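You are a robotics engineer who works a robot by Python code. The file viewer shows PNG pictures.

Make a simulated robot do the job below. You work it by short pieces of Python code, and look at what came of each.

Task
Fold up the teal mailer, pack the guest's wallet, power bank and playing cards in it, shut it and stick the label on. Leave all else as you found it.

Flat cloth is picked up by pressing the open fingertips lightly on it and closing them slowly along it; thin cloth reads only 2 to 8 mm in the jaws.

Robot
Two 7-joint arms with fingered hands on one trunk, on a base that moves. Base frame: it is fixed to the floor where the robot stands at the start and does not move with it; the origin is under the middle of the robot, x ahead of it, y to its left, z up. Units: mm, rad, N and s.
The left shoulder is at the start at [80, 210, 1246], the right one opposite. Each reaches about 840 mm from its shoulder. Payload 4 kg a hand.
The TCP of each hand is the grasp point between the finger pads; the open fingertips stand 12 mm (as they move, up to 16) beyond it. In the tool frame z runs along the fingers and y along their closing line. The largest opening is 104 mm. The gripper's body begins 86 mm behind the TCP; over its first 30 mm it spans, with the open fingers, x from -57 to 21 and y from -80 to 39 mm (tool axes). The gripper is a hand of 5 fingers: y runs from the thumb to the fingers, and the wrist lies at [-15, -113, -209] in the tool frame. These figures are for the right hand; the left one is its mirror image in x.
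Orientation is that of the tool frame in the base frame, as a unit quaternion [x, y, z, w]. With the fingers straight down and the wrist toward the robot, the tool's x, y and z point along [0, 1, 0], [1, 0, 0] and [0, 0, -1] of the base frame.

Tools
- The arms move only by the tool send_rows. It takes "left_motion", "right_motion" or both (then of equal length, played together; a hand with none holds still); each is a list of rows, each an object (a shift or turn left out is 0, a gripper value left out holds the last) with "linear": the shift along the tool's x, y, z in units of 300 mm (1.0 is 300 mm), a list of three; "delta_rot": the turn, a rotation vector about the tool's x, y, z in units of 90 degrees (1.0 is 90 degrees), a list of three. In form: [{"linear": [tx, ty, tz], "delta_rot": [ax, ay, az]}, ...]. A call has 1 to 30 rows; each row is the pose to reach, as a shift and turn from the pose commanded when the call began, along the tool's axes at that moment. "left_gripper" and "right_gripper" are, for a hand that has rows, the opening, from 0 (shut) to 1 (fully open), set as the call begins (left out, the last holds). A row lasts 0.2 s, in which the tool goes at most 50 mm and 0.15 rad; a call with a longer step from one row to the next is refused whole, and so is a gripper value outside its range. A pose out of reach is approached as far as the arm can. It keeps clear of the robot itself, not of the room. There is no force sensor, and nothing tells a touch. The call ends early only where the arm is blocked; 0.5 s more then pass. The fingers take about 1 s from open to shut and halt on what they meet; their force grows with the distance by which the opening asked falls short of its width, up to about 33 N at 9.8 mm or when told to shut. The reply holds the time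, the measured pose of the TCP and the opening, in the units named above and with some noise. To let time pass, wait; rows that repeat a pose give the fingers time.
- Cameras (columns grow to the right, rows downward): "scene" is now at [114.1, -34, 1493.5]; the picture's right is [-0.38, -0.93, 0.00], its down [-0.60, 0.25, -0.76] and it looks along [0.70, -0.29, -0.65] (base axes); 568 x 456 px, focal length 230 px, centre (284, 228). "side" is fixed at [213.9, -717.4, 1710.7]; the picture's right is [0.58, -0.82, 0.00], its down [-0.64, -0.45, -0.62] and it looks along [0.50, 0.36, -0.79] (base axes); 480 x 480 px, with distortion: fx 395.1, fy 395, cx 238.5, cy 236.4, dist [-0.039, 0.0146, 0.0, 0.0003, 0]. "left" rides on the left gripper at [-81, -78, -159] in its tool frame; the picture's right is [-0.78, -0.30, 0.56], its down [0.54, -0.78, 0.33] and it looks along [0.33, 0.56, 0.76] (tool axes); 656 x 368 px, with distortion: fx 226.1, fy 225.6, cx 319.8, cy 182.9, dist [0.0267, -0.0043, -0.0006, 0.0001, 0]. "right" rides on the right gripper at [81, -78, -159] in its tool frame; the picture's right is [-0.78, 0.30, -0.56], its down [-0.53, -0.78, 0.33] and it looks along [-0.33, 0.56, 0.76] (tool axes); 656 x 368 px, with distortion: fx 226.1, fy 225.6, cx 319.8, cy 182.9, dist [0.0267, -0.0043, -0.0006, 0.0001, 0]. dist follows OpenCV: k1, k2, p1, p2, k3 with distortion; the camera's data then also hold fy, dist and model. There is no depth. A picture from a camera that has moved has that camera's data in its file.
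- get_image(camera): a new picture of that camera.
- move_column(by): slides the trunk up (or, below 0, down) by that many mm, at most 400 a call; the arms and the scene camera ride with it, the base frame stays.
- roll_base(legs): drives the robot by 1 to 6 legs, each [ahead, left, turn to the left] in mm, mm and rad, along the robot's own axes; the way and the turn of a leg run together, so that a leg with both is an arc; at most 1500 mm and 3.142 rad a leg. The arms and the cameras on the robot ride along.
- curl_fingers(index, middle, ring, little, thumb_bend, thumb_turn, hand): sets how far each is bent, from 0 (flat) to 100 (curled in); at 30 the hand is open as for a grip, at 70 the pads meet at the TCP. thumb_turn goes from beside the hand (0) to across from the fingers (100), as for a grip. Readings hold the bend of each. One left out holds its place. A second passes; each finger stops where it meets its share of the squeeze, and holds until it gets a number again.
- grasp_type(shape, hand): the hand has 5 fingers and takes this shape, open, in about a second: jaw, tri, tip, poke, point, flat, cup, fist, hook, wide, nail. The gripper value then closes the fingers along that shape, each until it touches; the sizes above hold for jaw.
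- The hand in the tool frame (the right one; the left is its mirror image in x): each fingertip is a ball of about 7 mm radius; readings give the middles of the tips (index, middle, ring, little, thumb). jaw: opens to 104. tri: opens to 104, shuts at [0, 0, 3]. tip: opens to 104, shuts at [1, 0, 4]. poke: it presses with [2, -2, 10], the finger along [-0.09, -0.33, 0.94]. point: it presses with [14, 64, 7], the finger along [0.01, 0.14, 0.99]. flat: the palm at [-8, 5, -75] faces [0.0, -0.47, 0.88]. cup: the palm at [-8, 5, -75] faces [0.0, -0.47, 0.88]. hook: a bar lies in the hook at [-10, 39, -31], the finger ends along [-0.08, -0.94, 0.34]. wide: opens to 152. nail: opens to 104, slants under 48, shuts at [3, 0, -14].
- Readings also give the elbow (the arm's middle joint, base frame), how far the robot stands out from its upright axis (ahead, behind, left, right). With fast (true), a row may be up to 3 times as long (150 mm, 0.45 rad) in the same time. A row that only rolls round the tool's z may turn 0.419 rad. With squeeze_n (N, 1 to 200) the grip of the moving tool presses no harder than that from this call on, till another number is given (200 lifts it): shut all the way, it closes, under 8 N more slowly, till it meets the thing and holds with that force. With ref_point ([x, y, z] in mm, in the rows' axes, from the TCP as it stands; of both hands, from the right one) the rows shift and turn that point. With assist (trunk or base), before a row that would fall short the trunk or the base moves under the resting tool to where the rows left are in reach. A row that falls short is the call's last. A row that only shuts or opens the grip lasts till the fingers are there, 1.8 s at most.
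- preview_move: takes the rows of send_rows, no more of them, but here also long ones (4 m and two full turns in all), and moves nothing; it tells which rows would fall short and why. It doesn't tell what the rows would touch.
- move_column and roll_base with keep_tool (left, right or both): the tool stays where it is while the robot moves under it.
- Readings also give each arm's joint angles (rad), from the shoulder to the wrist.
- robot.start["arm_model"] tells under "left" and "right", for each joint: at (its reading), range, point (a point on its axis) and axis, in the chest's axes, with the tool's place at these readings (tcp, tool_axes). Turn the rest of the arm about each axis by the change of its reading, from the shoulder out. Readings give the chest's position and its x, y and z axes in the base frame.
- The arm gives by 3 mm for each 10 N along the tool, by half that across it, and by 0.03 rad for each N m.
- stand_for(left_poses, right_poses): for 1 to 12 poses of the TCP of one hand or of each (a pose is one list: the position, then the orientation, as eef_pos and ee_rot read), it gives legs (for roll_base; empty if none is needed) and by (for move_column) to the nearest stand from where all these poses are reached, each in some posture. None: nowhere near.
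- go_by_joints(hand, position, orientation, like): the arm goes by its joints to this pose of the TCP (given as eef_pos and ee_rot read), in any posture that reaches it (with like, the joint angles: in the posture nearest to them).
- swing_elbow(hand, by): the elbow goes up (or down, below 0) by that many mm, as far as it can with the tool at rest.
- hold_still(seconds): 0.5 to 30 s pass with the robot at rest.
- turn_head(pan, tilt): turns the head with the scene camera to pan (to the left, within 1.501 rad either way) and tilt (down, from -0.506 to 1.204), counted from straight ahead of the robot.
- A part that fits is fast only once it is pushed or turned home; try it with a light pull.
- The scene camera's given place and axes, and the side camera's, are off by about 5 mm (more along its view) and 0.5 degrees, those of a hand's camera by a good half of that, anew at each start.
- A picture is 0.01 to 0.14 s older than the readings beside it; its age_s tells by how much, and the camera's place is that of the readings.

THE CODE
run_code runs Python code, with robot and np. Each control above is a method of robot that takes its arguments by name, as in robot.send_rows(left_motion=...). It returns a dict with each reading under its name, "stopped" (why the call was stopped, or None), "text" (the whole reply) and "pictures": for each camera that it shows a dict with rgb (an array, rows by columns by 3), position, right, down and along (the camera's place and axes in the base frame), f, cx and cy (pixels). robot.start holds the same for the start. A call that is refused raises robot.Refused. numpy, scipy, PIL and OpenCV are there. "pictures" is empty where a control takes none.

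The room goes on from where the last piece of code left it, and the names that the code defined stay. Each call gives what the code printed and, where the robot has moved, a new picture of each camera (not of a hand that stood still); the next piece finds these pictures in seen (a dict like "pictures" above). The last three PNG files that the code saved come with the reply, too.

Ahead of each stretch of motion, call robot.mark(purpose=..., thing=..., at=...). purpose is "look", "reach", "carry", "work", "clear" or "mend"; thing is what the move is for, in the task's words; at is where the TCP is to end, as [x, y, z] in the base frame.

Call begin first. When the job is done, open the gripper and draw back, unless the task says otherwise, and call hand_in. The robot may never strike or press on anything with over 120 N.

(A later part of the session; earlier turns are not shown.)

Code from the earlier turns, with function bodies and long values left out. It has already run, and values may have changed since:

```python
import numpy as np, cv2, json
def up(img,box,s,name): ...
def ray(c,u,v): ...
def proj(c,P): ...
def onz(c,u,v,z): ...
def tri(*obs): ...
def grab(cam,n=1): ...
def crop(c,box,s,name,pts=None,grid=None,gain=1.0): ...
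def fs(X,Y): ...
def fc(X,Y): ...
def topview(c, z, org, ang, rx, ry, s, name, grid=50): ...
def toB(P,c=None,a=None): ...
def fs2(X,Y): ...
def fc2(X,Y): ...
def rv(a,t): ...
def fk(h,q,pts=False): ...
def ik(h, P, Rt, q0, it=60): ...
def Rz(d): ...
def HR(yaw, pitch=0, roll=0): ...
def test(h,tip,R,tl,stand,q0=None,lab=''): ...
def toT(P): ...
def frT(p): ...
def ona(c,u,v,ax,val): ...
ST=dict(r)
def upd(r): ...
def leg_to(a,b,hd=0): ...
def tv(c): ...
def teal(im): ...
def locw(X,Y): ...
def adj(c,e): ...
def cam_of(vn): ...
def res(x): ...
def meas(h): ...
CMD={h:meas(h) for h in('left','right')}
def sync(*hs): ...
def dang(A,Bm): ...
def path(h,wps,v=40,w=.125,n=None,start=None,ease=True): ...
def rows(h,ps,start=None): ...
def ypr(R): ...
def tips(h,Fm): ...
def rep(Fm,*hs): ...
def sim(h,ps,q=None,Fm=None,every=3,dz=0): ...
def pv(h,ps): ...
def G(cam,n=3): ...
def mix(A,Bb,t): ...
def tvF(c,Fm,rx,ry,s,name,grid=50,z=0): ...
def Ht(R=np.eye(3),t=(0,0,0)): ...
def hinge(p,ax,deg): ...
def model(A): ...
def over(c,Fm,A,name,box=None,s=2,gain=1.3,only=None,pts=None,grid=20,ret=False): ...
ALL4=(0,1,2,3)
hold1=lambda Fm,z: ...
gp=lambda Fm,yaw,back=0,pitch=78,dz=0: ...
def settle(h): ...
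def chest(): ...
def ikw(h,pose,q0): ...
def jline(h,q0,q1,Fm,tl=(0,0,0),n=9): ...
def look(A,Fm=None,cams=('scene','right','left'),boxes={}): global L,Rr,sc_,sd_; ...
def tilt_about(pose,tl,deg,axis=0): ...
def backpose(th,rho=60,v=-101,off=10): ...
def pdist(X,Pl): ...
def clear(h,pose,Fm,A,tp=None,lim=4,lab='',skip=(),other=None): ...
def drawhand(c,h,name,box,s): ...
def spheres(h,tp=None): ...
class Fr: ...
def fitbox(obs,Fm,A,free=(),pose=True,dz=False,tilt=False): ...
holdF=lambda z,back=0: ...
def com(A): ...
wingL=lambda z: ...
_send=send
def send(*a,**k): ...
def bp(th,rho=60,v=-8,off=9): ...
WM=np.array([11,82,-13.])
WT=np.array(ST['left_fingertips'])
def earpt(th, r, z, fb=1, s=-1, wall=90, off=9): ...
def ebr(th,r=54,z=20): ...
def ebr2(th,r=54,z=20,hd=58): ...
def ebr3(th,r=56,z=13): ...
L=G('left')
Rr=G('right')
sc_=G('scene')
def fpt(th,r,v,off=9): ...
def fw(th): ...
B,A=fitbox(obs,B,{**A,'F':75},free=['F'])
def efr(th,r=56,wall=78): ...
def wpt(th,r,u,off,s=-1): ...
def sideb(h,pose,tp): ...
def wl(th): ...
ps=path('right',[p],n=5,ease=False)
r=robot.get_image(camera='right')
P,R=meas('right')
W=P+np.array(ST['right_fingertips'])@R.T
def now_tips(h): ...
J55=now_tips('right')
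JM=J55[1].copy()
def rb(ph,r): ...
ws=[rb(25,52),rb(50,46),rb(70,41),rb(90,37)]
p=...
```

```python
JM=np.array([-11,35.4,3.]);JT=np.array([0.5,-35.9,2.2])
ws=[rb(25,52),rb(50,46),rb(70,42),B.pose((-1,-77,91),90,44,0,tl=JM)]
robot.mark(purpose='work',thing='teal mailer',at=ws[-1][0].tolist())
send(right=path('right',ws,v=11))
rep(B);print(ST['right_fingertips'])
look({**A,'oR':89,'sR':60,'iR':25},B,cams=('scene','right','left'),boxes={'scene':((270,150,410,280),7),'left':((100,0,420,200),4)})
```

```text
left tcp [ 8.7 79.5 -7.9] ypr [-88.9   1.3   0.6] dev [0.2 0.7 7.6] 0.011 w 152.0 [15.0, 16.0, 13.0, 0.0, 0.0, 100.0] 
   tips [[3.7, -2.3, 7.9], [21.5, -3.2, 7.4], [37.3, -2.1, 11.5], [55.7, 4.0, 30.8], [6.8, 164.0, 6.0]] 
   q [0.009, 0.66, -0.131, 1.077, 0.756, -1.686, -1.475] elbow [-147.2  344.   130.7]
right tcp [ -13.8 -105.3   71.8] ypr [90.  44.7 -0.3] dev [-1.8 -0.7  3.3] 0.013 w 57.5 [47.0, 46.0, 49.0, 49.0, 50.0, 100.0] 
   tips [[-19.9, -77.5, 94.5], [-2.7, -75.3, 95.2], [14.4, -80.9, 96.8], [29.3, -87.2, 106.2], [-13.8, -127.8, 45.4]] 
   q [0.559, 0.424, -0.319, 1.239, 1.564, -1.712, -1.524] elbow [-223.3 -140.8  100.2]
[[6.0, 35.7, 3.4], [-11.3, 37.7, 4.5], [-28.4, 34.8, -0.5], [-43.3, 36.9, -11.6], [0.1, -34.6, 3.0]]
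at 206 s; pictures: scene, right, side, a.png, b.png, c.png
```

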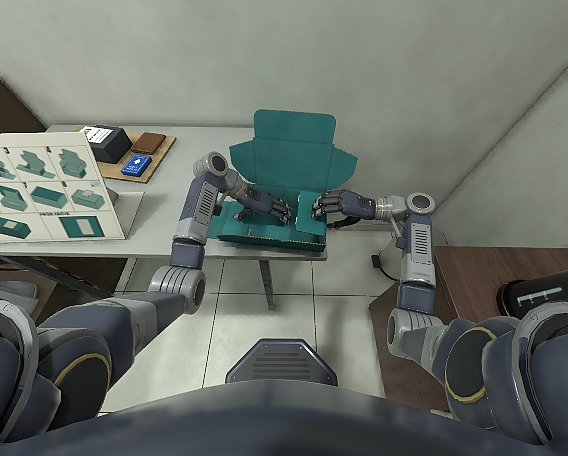

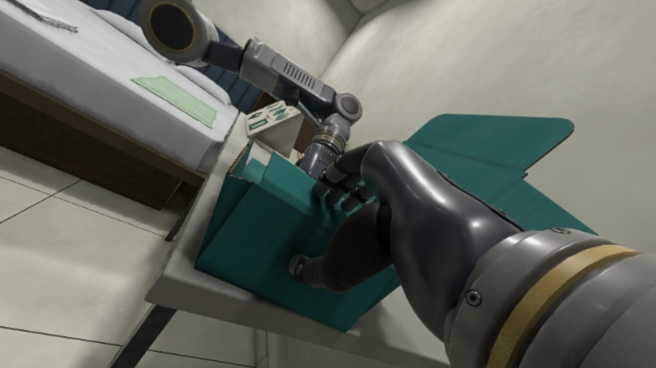

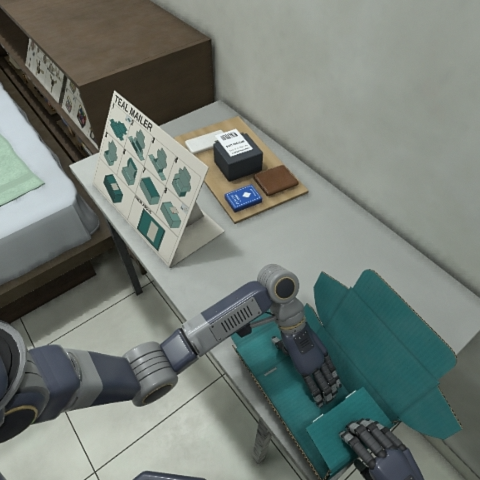

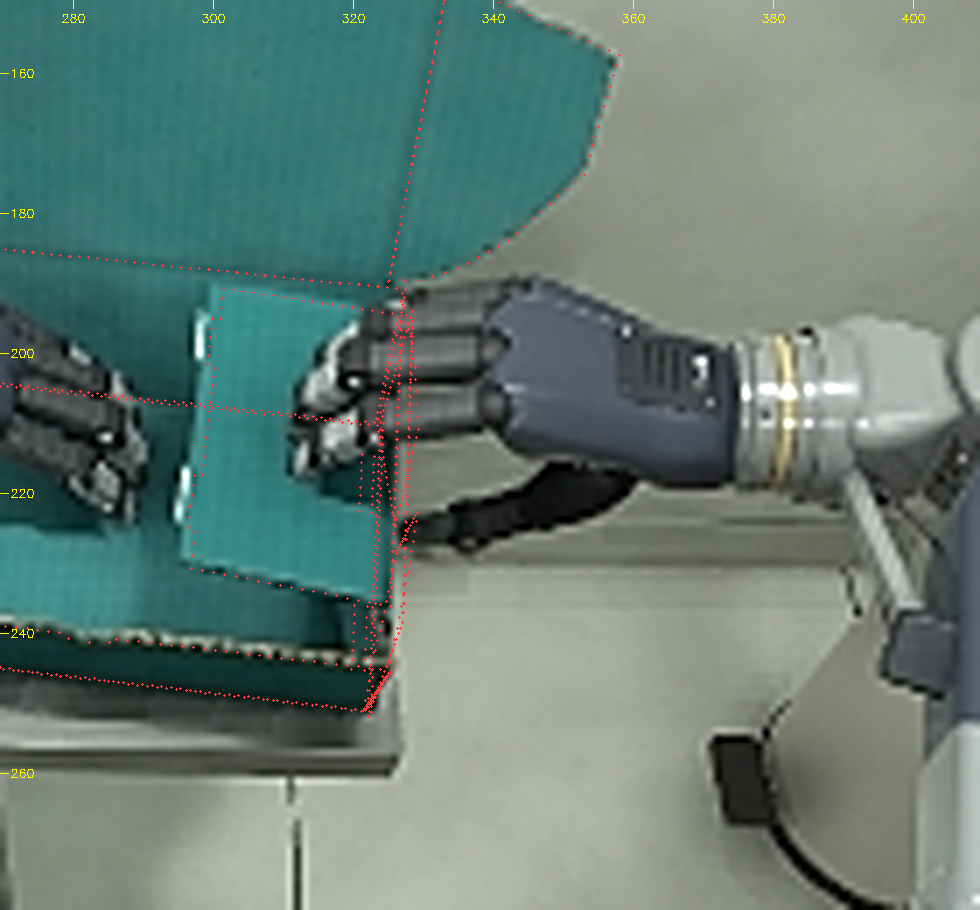

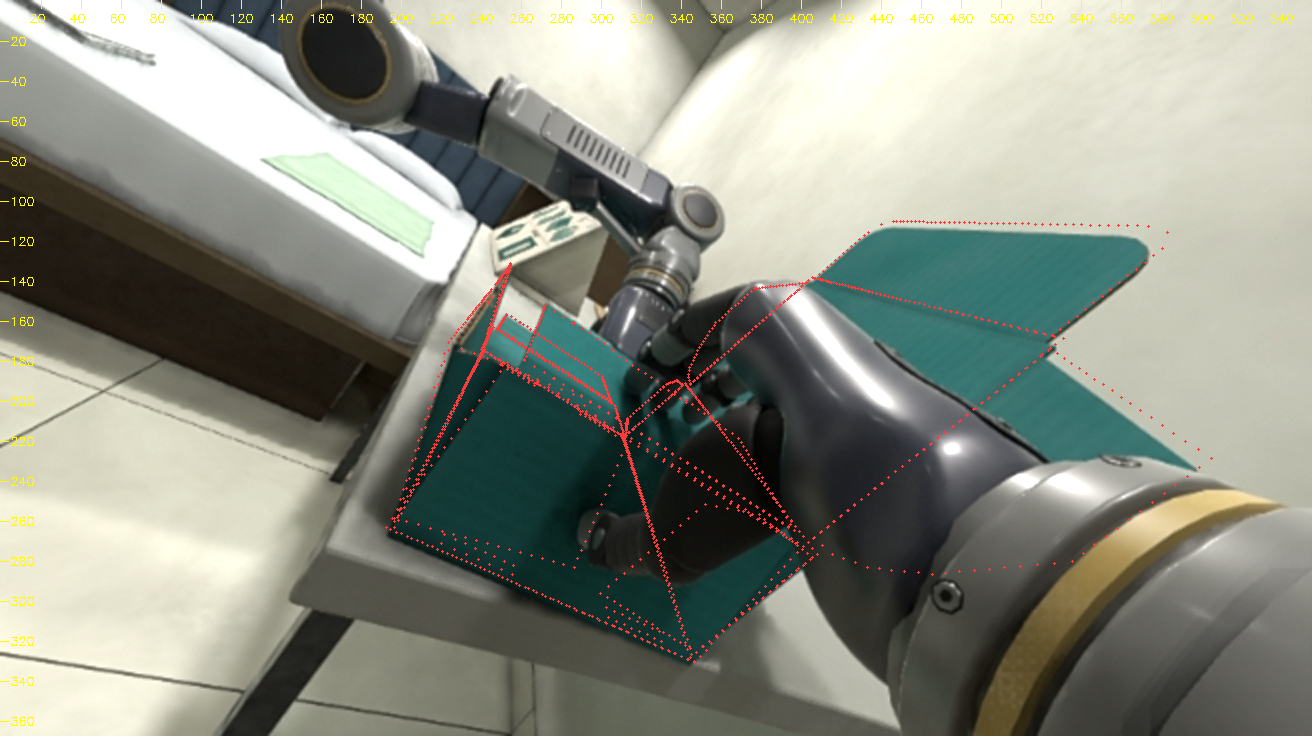

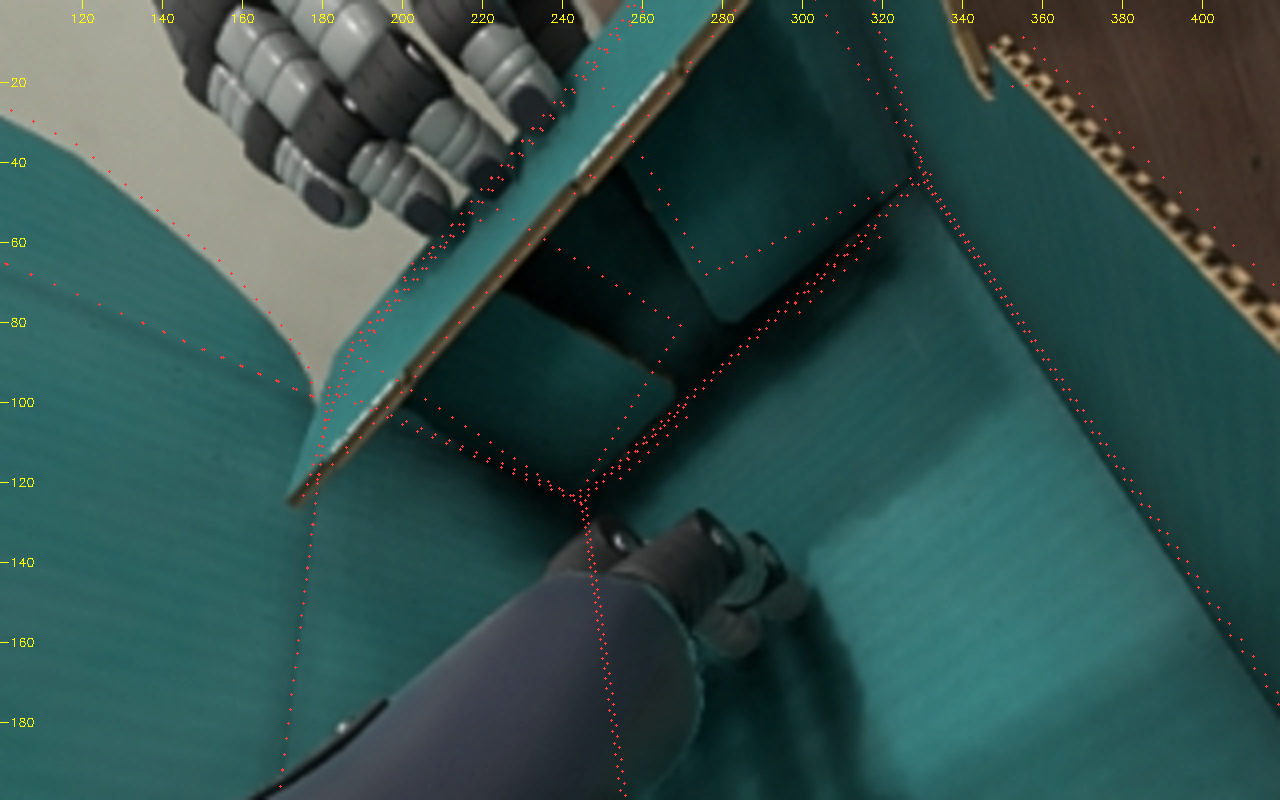

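```python
obs=[(L,(281,80.5),'eFR',1),(L,(269,97),'eBR',1),(L,(172,125),'iR',10),(sc_,(296.5,230.5),'iR',1),(sc_,(300,190.5),'iR',10),(sc_,(324,235.5),'iR',0),(Rr,(272,153),'iR',1),(Rr,(247,180),'oR',1),(Rr,(226,173),'F',1),(sc_,(325.3,244.5),'F',1)]
B2,A2=fitbox(obs,B,{**A,'oR':89,'sR':60,'iR':25},free=['F','eFR','eBR','oR','sR','iR'],pose=False)
over(Rr,B,A2,'a.png',box=(180,130,420,340),s=5,gain=2);over(sc_,B,A2,'b.png',box=(285,175,345,255),s=12)
```

```text
Fr(105.2,121.2,-6.6,z-0.0,rx0.1,ry-0.0) {'F': 75.0, 'eFR': 104.2, 'eBR': 108.6, 'oR': 90.1, 'sR': 74.9, 'iR': 7.1} res [1.0, -1.0, 2.9, 0.1, 2.2, -0.9, -0.4, -0.0, 0.8, -0.1, 0.5, 0.9, 0.8, -2.0, 6.3, -0.1, 1.4, -3.3, 0.2, 0.3]
at 206 s; pictures: a.png, b.png
```

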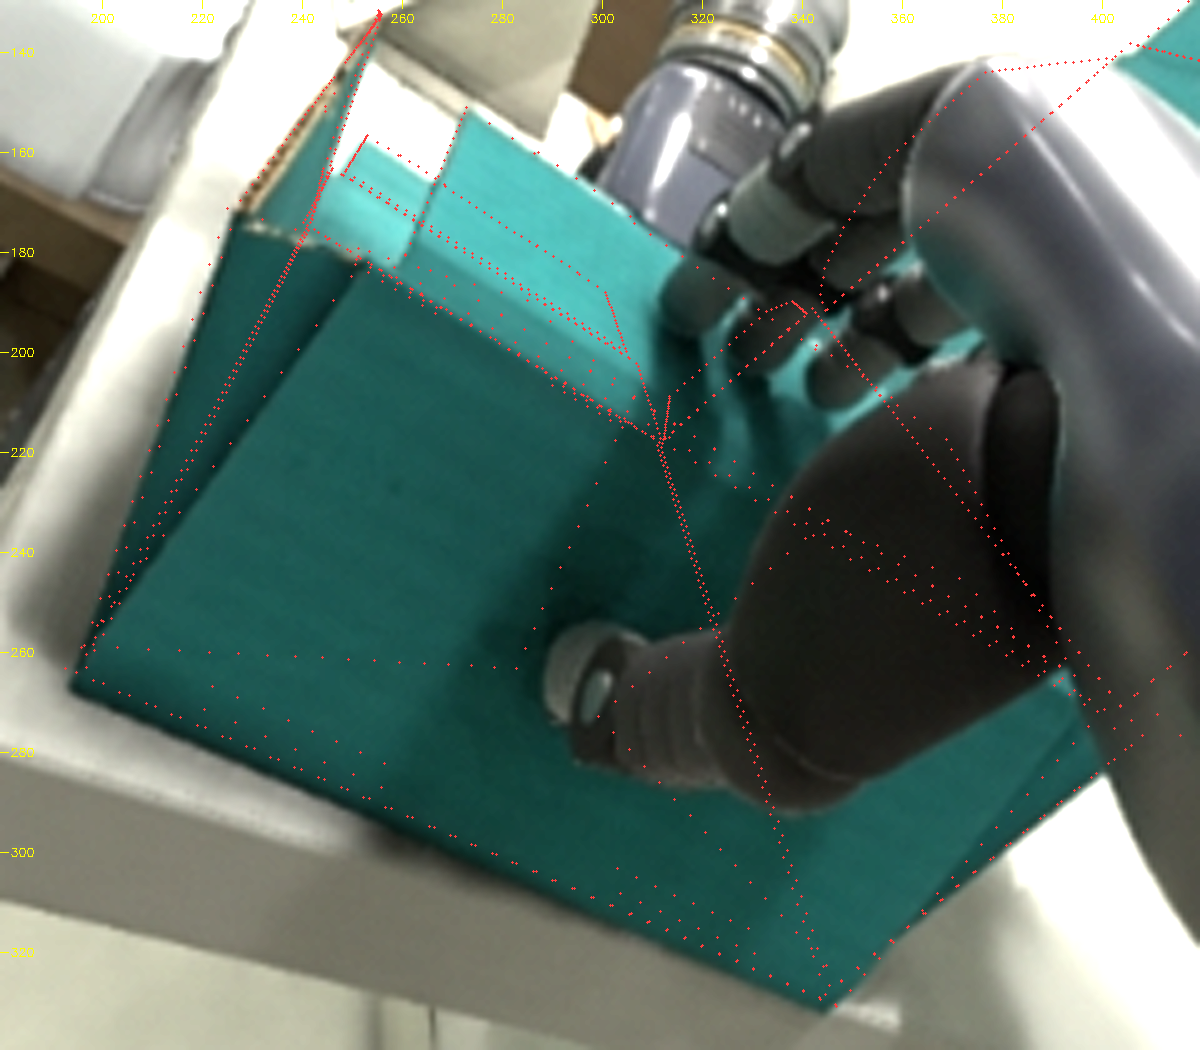

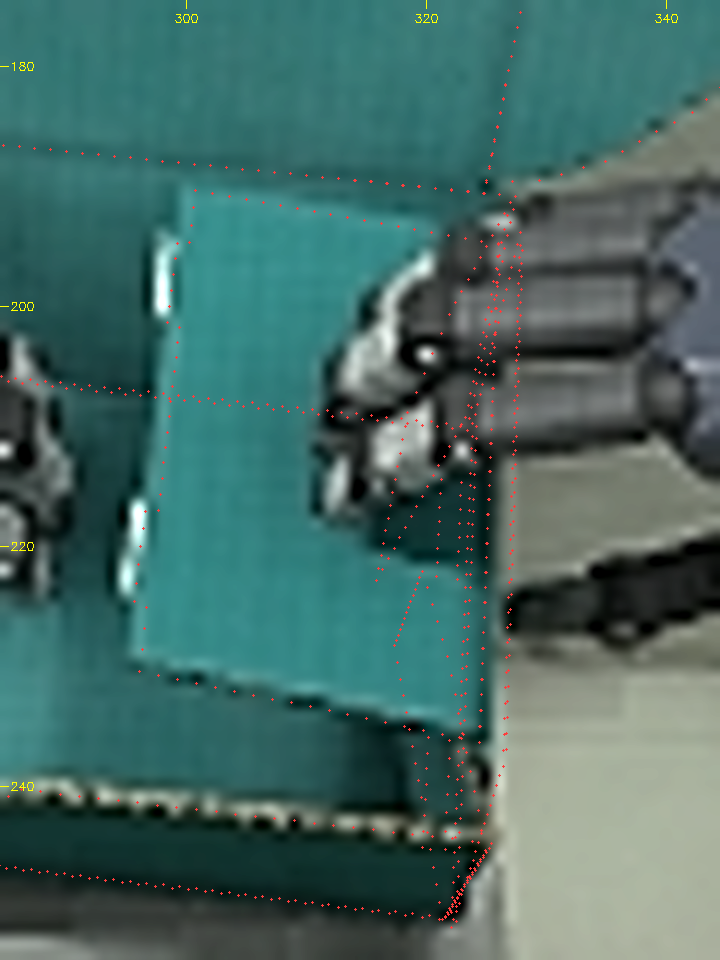

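```python
def rt(pit,v=-128.5,z=41): return B.pose((-12,v,z),90,pit,0,tl=JT)
ws=[rt(34),rt(22),rt(10)]
send(right=path('right',ws,v=11,w=.08))
rep(B);print(ST['right_fingertips'])
look({**A,'F':86,'B':86,'eFR':100,'eBR':100,'oR':90,'sR':65,'iR':60},B,cams=('scene','right','left'),boxes={'scene':((270,150,410,280),7),'left':((100,0,420,200),4)})
```

```text
!! stopped in row 9 (right hand): the arm was blocked; the commanded pose is now the measured one
t: 208.7
left_eef_pos: [540.6, -650.5, 835.7]
left_ee_rot: [0.982, -0.188, 0.007, 0.012]
left_width: 151.4
left_shape: wide
left_bend: [15.0, 16.0, 13.0, 0.0, 0.0, 100.0]
left_fingertips: [[-6.5, 82.1, -13.9], [7.8, 82.5, -11.9], [27.2, 82.6, -17.1], [45.9, 77.3, -36.4], [-3.2, -84.6, -14.6]]
left_joint angles: [0.009, 0.663, -0.131, 1.079, 0.754, -1.686, -1.477]
left_elbow: [324.4, -437.5, 972.7]
right_eef_pos: [456.1, -805.4, 925.5]
right_ee_rot: [0.191, 0.971, 0.135, 0.05]
right_width: 48.5
right_shape: wide
right_bend: [50.0, 48.0, 49.0, 50.0, 50.0, 100.0]
right_fingertips: [[5.7, 32.8, 4.5], [-10.6, 34.0, 7.2], [-28.4, 34.8, -0.5], [-43.6, 35.7, -12.3], [0.1, -34.6, 3.0]]
right_joint angles: [0.508, 0.539, -0.483, 1.522, 1.18, -1.682, -1.182]
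right_elbow: [139.6, -903.4, 956.3]
right joints allow a turn about the tool's z of: [2.443, -2.269]
trunk travel left (down, up): [-598.0, 242.0]
robot x, y, heading: [26.2, -571.5, -0.275]
stands out: [584.0, 270.0, 274.0, 340.0]
chest position: [27.4, -576.0, 1221.0]
chest axes: [[0.9634, -0.2682, -0.001], [0.2682, 0.9634, 0.0008], [0.0007, -0.0011, 1.0]]
head pan, tilt: [0.0, 1.0]
stopped in row 9 (right hand): the arm was blocked; the commanded pose is now the measured one
Traceback (most recent call last):
  File "code100", line 3, in <module>
    send(right=path('right',ws,v=11,w=.08))
    ~~~~^^^^^^^^^^^^^^^^^^^^^^^^^^^^^^^^^^^
  File "code59", line 6, in send
    sync(*[h for h in('left','right') if k.get(h) is not None and (h+' hand' in r['text'] or r['stopped'])]);raise RuntimeError('move ended early')
                                                                                                             ^^^^^^^^^^^^^^^^^^^^^^^^^^^^^^^^^^^^^^
RuntimeError: move ended early
at 209 s; pictures: scene, right, side
```

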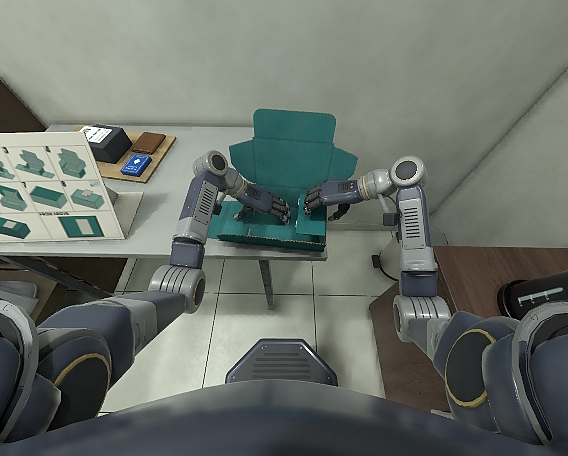

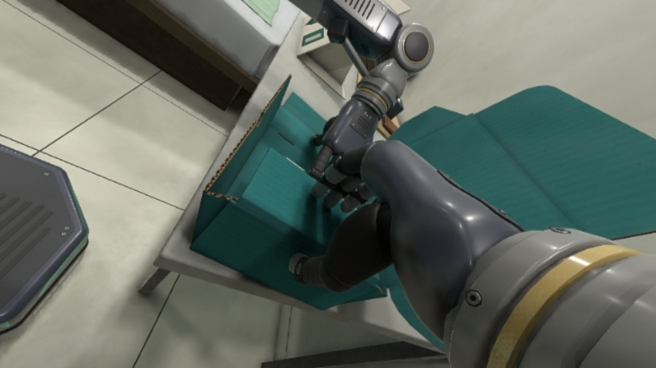

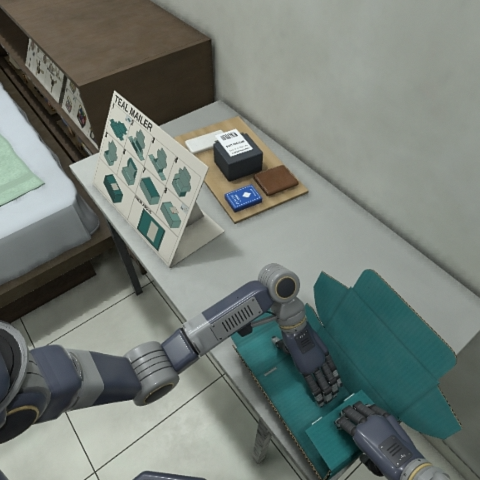

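```python
rep(B);print(ST['right_fingertips'])
L=G('left');Rr=G('right');sc_=G('scene');sd_=G('side')
over(L,B,None,'a.png',box=(130,0,400,200),s=5,gain=2.2);over(Rr,B,None,'b.png',box=(170,110,420,330),s=5,gain=2);over(sc_,B,None,'c.png',box=(280,175,350,255),s=12)
```

```text
left tcp [10.8 80.7 -6.7] ypr [-89.    1.3   1. ] dev [2.3 1.9 8.8] 0.019 w 151.4 [15.0, 16.0, 13.0, 0.0, 0.0, 100.0] 
   tips [[5.5, -1.2, 8.9], [19.8, -1.3, 7.2], [39.1, -1.0, 12.7], [57.4, 5.1, 32.3], [5.9, 165.6, 6.0]] 
   q [0.009, 0.663, -0.131, 1.079, 0.754, -1.686, -1.477] elbow [-141.6  344.8  130.4]
right tcp [ -7.4 -94.7  83.3] ypr [90.  16.3 -2.6] dev [0. 0. 0.] 0.000 w 48.5 [50.0, 48.0, 49.0, 50.0, 50.0, 100.0] 
   tips [[-13.4, -61.9, 87.9], [3.0, -60.0, 86.4], [20.4, -61.4, 94.8], [35.1, -63.8, 107.1], [-6.9, -127.0, 70.7]] 
   q [0.508, 0.539, -0.483, 1.522, 1.18, -1.682, -1.182] elbow [-189.8 -154.1  114. ]
[[5.7, 32.8, 4.5], [-10.6, 34.0, 7.2], [-28.4, 34.8, -0.5], [-43.6, 35.7, -12.3], [0.1, -34.6, 3.0]]
at 209 s; pictures: a.png, b.png, c.png
```

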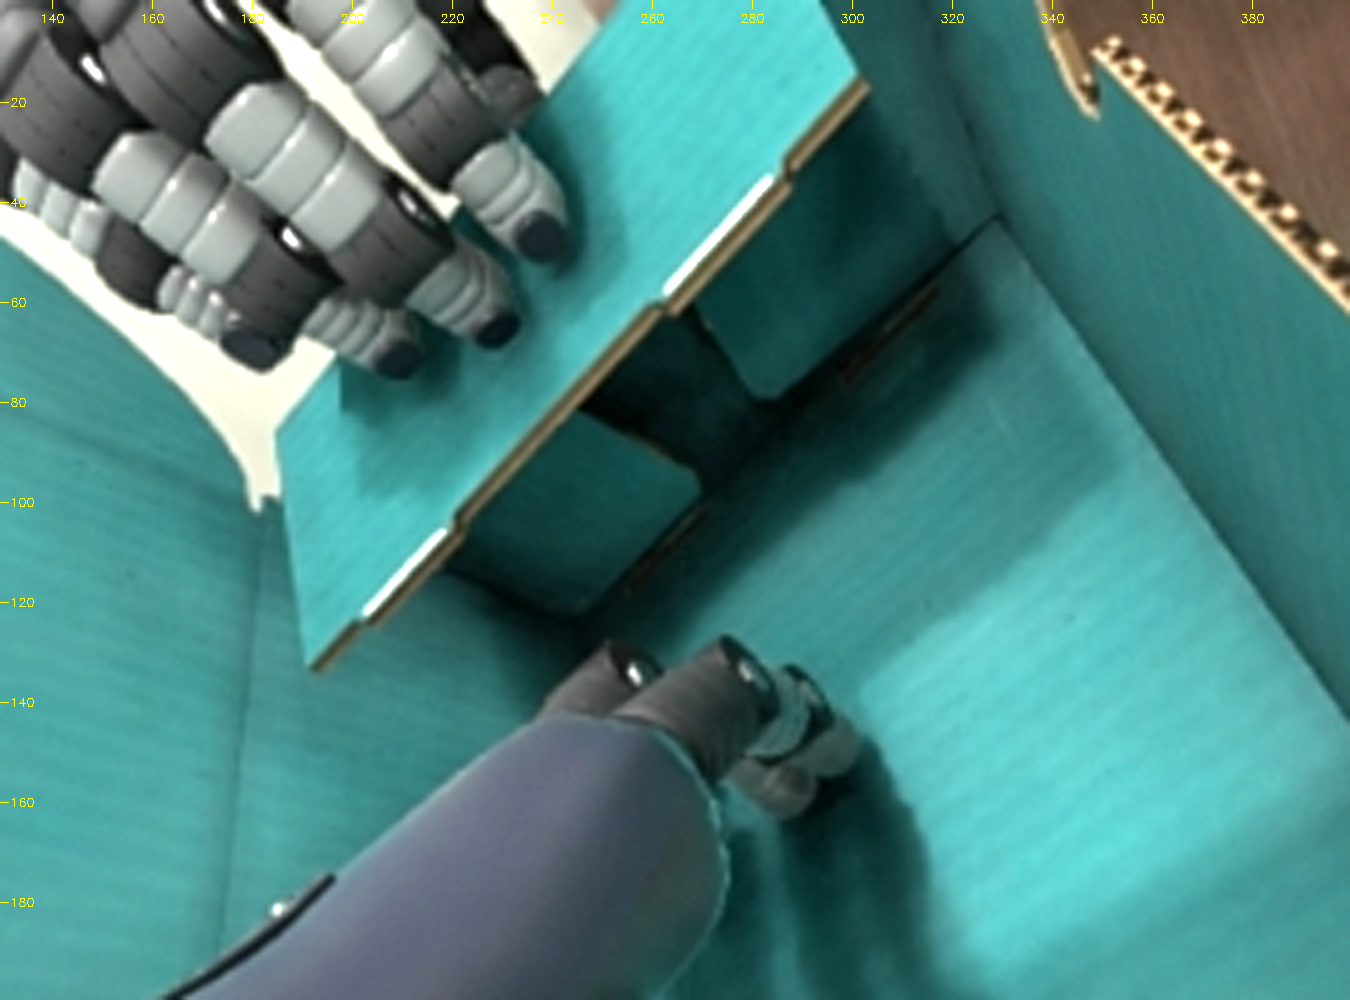

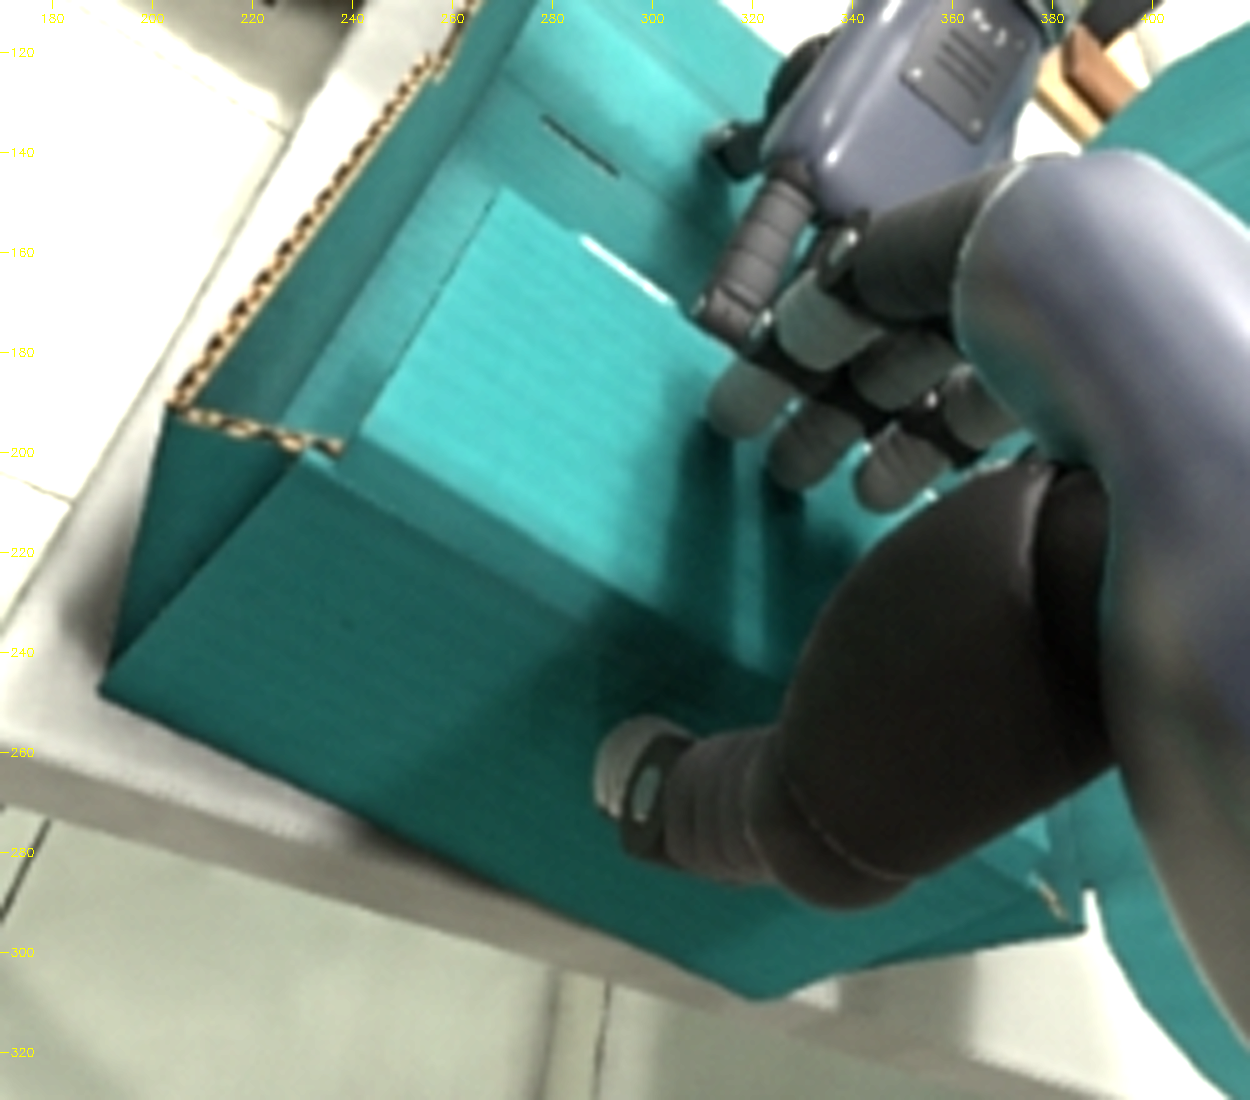

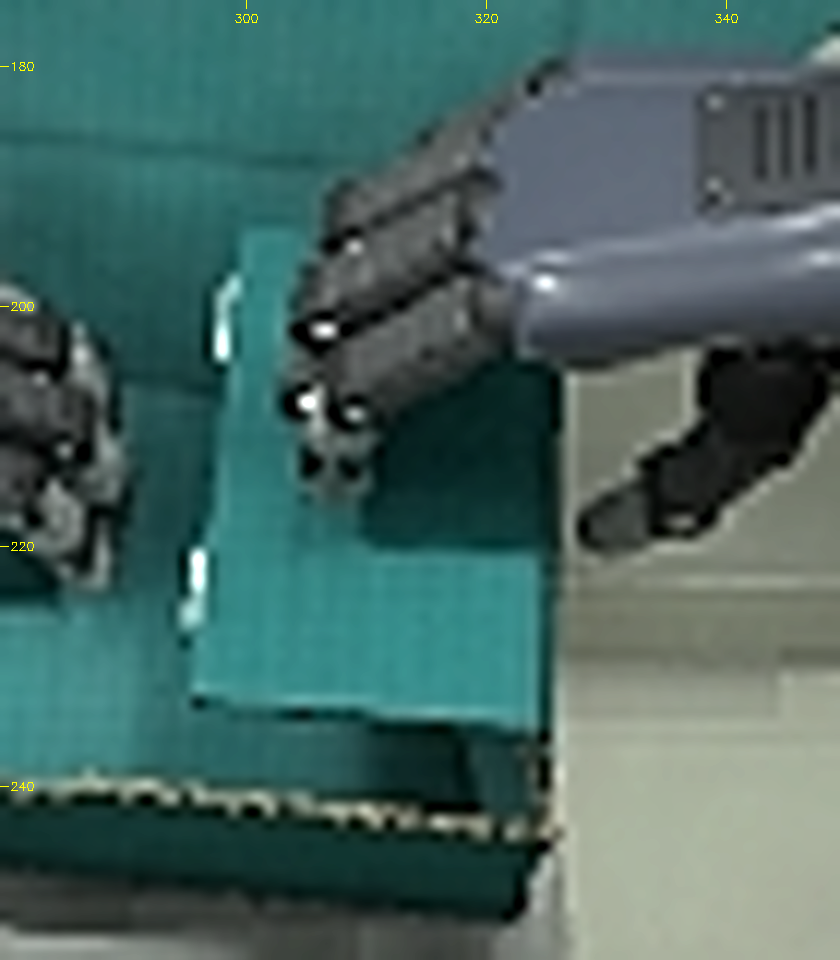

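```python
obs=[(L,(283,79.5),'eFR',1),(L,(269.5,97.5),'eBR',1),(L,(192,132.5),'iR',10),(L,(302,15.5),'iR',1),(sc_,(295.7,232.5),'iR',1),(sc_,(299.7,193.5),'iR',10),(Rr,(270,147),'iR',1),(Rr,(203.5,190),'F',1),(sc_,(325.3,244),'F',1),(Rr,(190,248),'base',0),(Rr,(321,309),'base',1),(Rr,(386,295),'eBR',4),(L,(308,66.5),'slotR-1',ALL4),(L,(263,109.5),'slotR1',ALL4),(Rr,(285.5,138.5),'slotL-1',ALL4)]
B2,A2=fitbox(obs,B,{**A,'oR':91,'sR':45,'iR':45,'eFR':104,'eBR':108},free=['F','B','eFR','eBR','oR','iR'])
over(sc_,B2,A2,'a.png',box=(170,90,430,330),s=4)
A.update(F=75,B=79,eFR=104,eBR=108,oR=91,sR=45,iR=48)
l0=B.pose((9,79,8),-88,1,0)
l1=B.pose((24,25,55),-85,0,0,tl=WM);l2=B.pose((28,120,165),-66,0,0,tl=WM);l3=B.pose((85,172,232),-50,0,0,tl=WM);l4=B.pose((140,170,222),-45,0,0,tl=WM);l5=B.pose((146,168,186),-45,0,0,tl=WM);l6=B.pose((99,168,190),-45,0,0,tl=WM)
ps=path('left',[l0,l1,l2,l3,l4,l5],v=38)
sim('left',ps,every=2)
for i,p in enumerate(ps): clear('left',p,B,A,tp=WT,lim=10,lab=str(i),other=(meas('right'),ST['right_fingertips']))
clear('left',l6,B,{**A,'B':91},tp=WT,lim=10,lab='l6')
```

```text
Fr(105.8,121.6,-6.4,z-0.0,rx0.1,ry0.0) {'F': 74.9, 'B': 77.8, 'eFR': 107.3, 'eBR': 110.7, 'oR': 91.7, 'iR': 49.1} res [0.1, -0.1, 1.2, 0.0, -0.1, 1.1, 1.4, -1.7, -0.2, 0.6, 0.3, -0.1, 0.1, 0.6, -0.0, 0.4, 0.1, 0.4, 1.0, -1.0, 1.7, 0.2, 0.6, 1.1, 0.5, -0.7, -0.5, 0.3, 0.8, 0.2]
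0 err 0 0.00 [0.0, 0.68, -0.13, 1.1, 0.75, -1.71, -1.43] el [-141.  346.  133.] wr [148. 314. 211.]
2 err 0 0.00 [0.08, 0.7, -0.09, 1.26, 0.74, -1.86, -1.3] el [-136.  358.  136.] wr [134. 353. 268.]
4 err 0 0.00 [0.18, 0.73, -0.08, 1.43, 0.77, -1.98, -1.14] el [-132.  378.  142.] wr [106. 401. 323.]
6 err 0 0.00 [0.38, 0.84, -0.25, 1.5, 0.92, -1.98, -0.87] el [-120.  426.  164.] wr [ 89. 431. 380.]
8 err 0 0.00 [0.39, 1.01, -0.24, 1.39, 0.88, -1.93, -0.71] el [-91. 440. 202.] wr [107. 447. 429.]
10 err 0 0.00 [0.33, 1.03, -0.27, 1.21, 0.8, -1.75, -0.71] el [-81. 428. 209.] wr [150. 427. 402.]
11 err 0 0.00 [0.33, 0.99, -0.28, 1.2, 0.79, -1.72, -0.74] el [-87. 426. 199.] wr [151. 427. 383.]
0 {'thD:oL': 8}
1 {}
2 {}
3 {}
4 {}
5 {}
6 {}
7 {}
8 {}
9 {}
10 {'idxD:fL': 10}
11 {'idxD:fL': 4}
l6 {'idxD:fL': 0}
at 209 s; pictures: a.png
```

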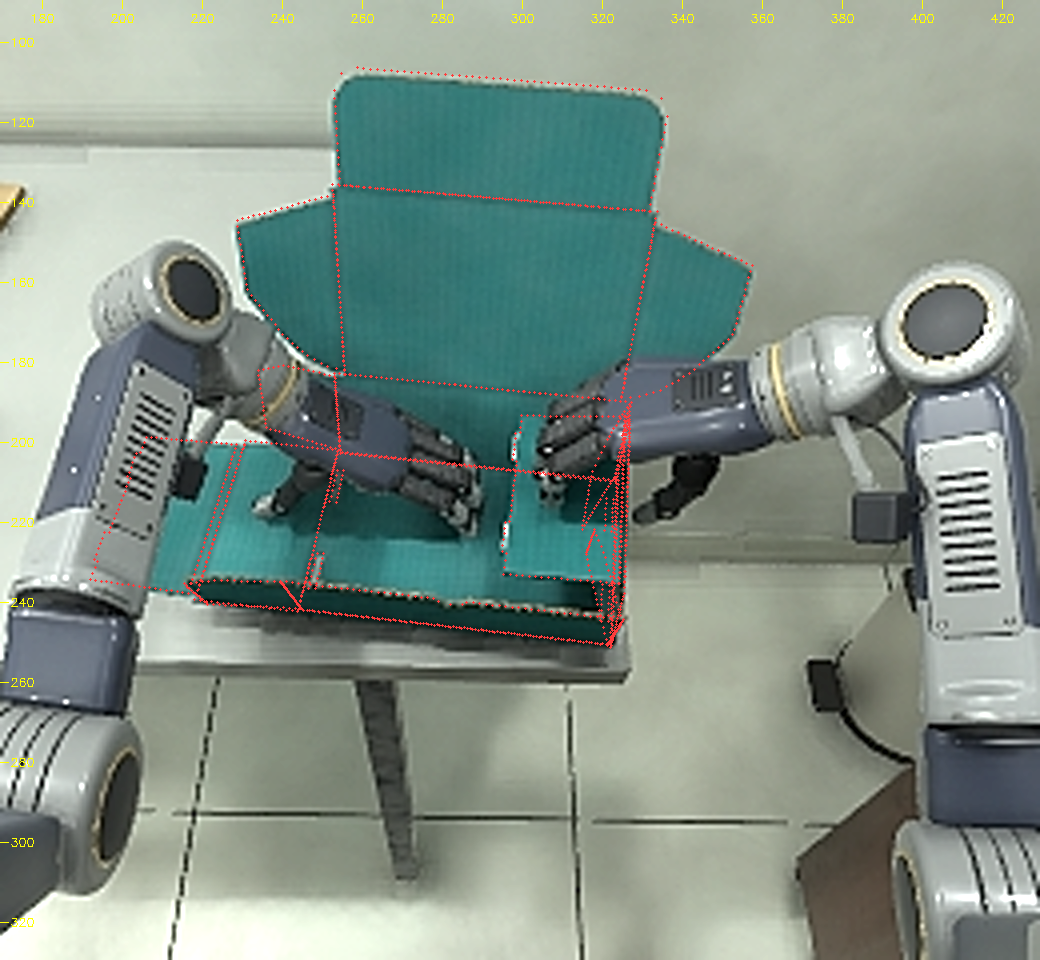

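```python
B=B2.flat();A.update(F=75,B=78,eFR=107,eBR=110,oR=91.5)
l0=B.pose((9,79,8),-88,1,0)
l1=B.pose((24,25,55),-85,0,0,tl=WM);l2=B.pose((28,120,165),-66,0,0,tl=WM);l3=B.pose((88,172,234),-50,0,0,tl=WM);l4=B.pose((146,170,222),-45,0,0,tl=WM);l5=B.pose((151,168,184),-45,0,0,tl=WM);l6=B.pose((100,168,186),-45,0,0,tl=WM)
rp=(CMD['right'][0]-[0,0,1.5],CMD['right'][1])
ps=path('left',[l0],n=2,ease=False)+path('left',[l1,l2,l3,l4,l5],v=40,start=l0)
robot.mark(purpose='mend',thing='teal mailer',at=l6[0].tolist())
send(left=ps,right=[rp])
rep(B)
look(A,B,cams=('scene','left'))
```

```text
left tcp [ 85.  218.4 179.7] ypr [-45.2   0.3   0.5] dev [-0.2  0.2  8.7] 0.012 w 152.2 [15.0, 16.0, 13.0, 0.0, 0.0, 100.0] 
   tips [[138.1, 155.5, 194.0], [151.0, 168.1, 193.0], [162.3, 178.9, 197.5], [171.7, 195.8, 217.0], [26.3, 277.3, 194.0]] 
   q [0.391, 1.025, -0.389, 1.201, 0.876, -1.672, -0.7] elbow [-89.3 443.2 208.4]
right tcp [ -8.3 -93.5  81.6] ypr [89.8 15.8 -2.6] dev [-0.1  1.7 -0.1] 0.010 w 52.5 [50.0, 50.0, 49.0, 50.0, 50.0, 100.0] 
   tips [[-14.1, -60.6, 85.9], [2.1, -60.5, 87.5], [19.8, -60.2, 92.8], [34.4, -62.6, 105.1], [-8.0, -125.9, 69.3]] 
   q [0.508, 0.531, -0.489, 1.525, 1.169, -1.679, -1.182] elbow [-195.6 -151.6  113.6]
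at 212 s; pictures: scene, right, left, side, a.png, b.png
```

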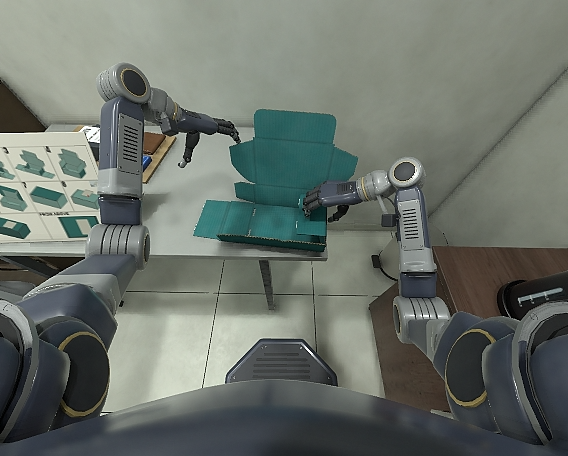

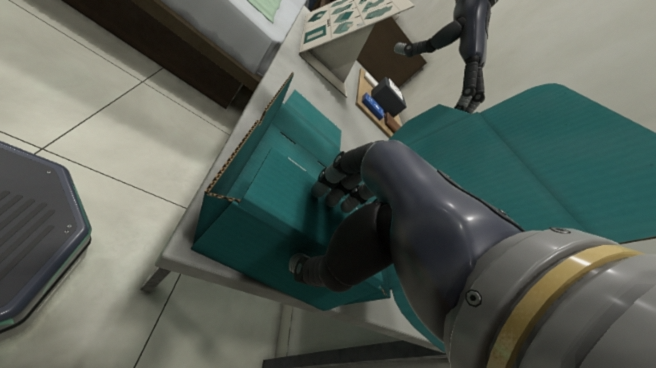

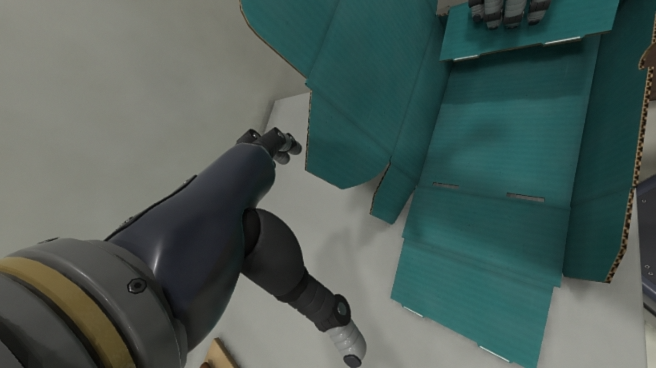

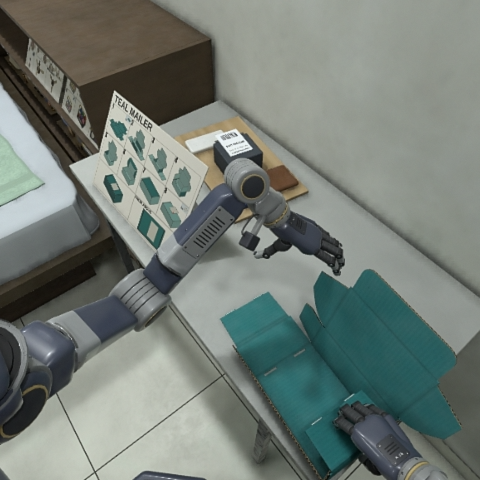

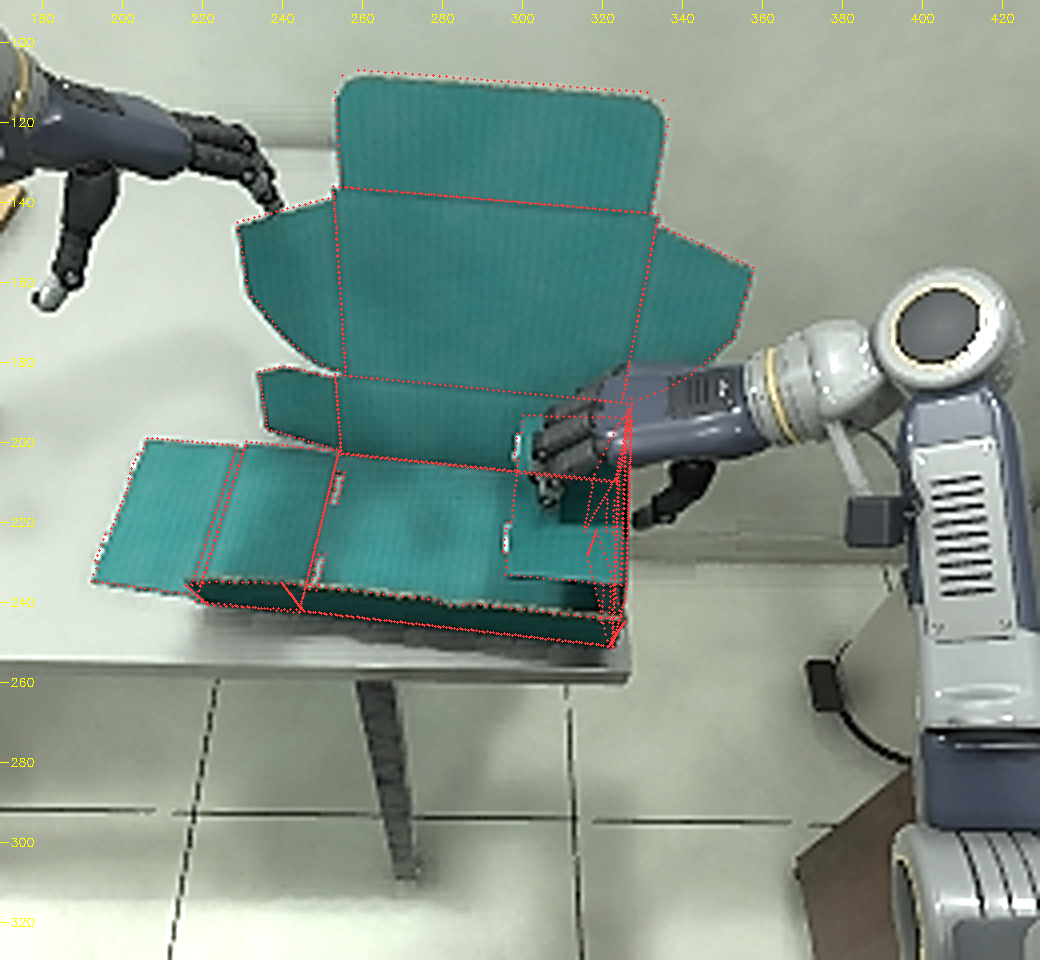

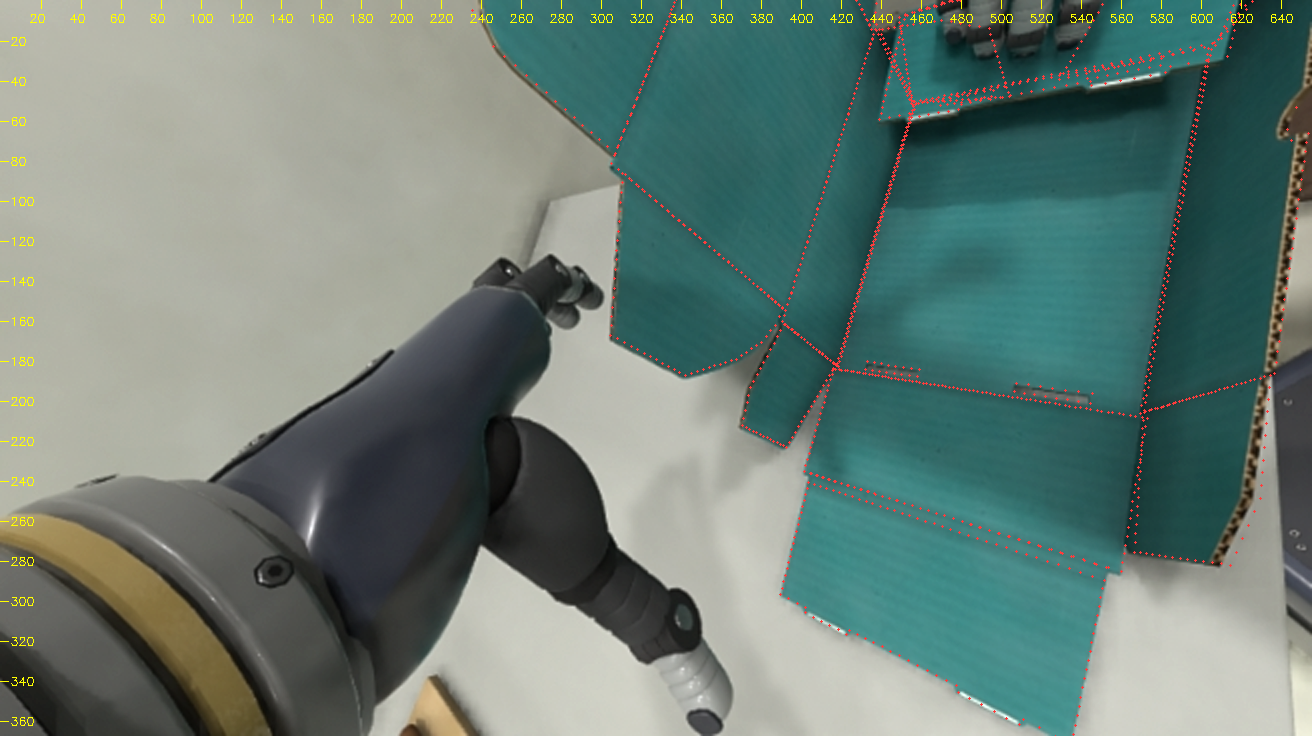

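```python
def send(*a,**k):
    r=_send(*a,**k)
    if r['stopped'] or 'short' in r['text']:
        sync(*(('left','right') if r['stopped'] else [h for h in('left','right') if k.get(h) is not None and h+' hand' in r['text']]));raise RuntimeError('move ended early')
    return r
sync('left')
ps=path('left',[B.pose((142,168,185),-45,0,0,tl=WM),l6],v=11)
send(left=ps)
rep(B)
look({**A,'B':90},B,cams=('scene','left','right'))
```

```text
left tcp [ 33.9 218.9 171.1] ypr [-44.8   0.3  -0.1] dev [-0.4  0.7 -1.9] 0.007 w 152.2 [15.0, 16.0, 13.0, 0.0, 0.0, 100.0] 
   tips [[88.4, 157.4, 186.3], [100.3, 169.2, 184.3], [111.6, 180.1, 188.7], [120.9, 197.2, 207.9], [-25.3, 277.4, 185.4]] 
   q [0.459, 0.89, -0.386, 1.44, 0.873, -1.765, -0.639] elbow [-120.2  448.3  179.1]
right tcp [ -8.3 -93.6  81.5] ypr [89.8 15.8 -2.6] dev [-0.1  1.6 -0.2] 0.010 w 52.7 [50.0, 51.0, 49.0, 50.0, 50.0, 100.0] 
   tips [[-14.1, -60.8, 85.8], [2.9, -60.8, 88.8], [19.7, -60.3, 92.7], [34.4, -62.7, 105.0], [-8.0, -126.1, 69.2]] 
   q [0.508, 0.532, -0.489, 1.525, 1.169, -1.679, -1.182] elbow [-193.7 -151.3  113. ]
at 214 s; pictures: scene, left, side, a.png, b.png, c.png
```

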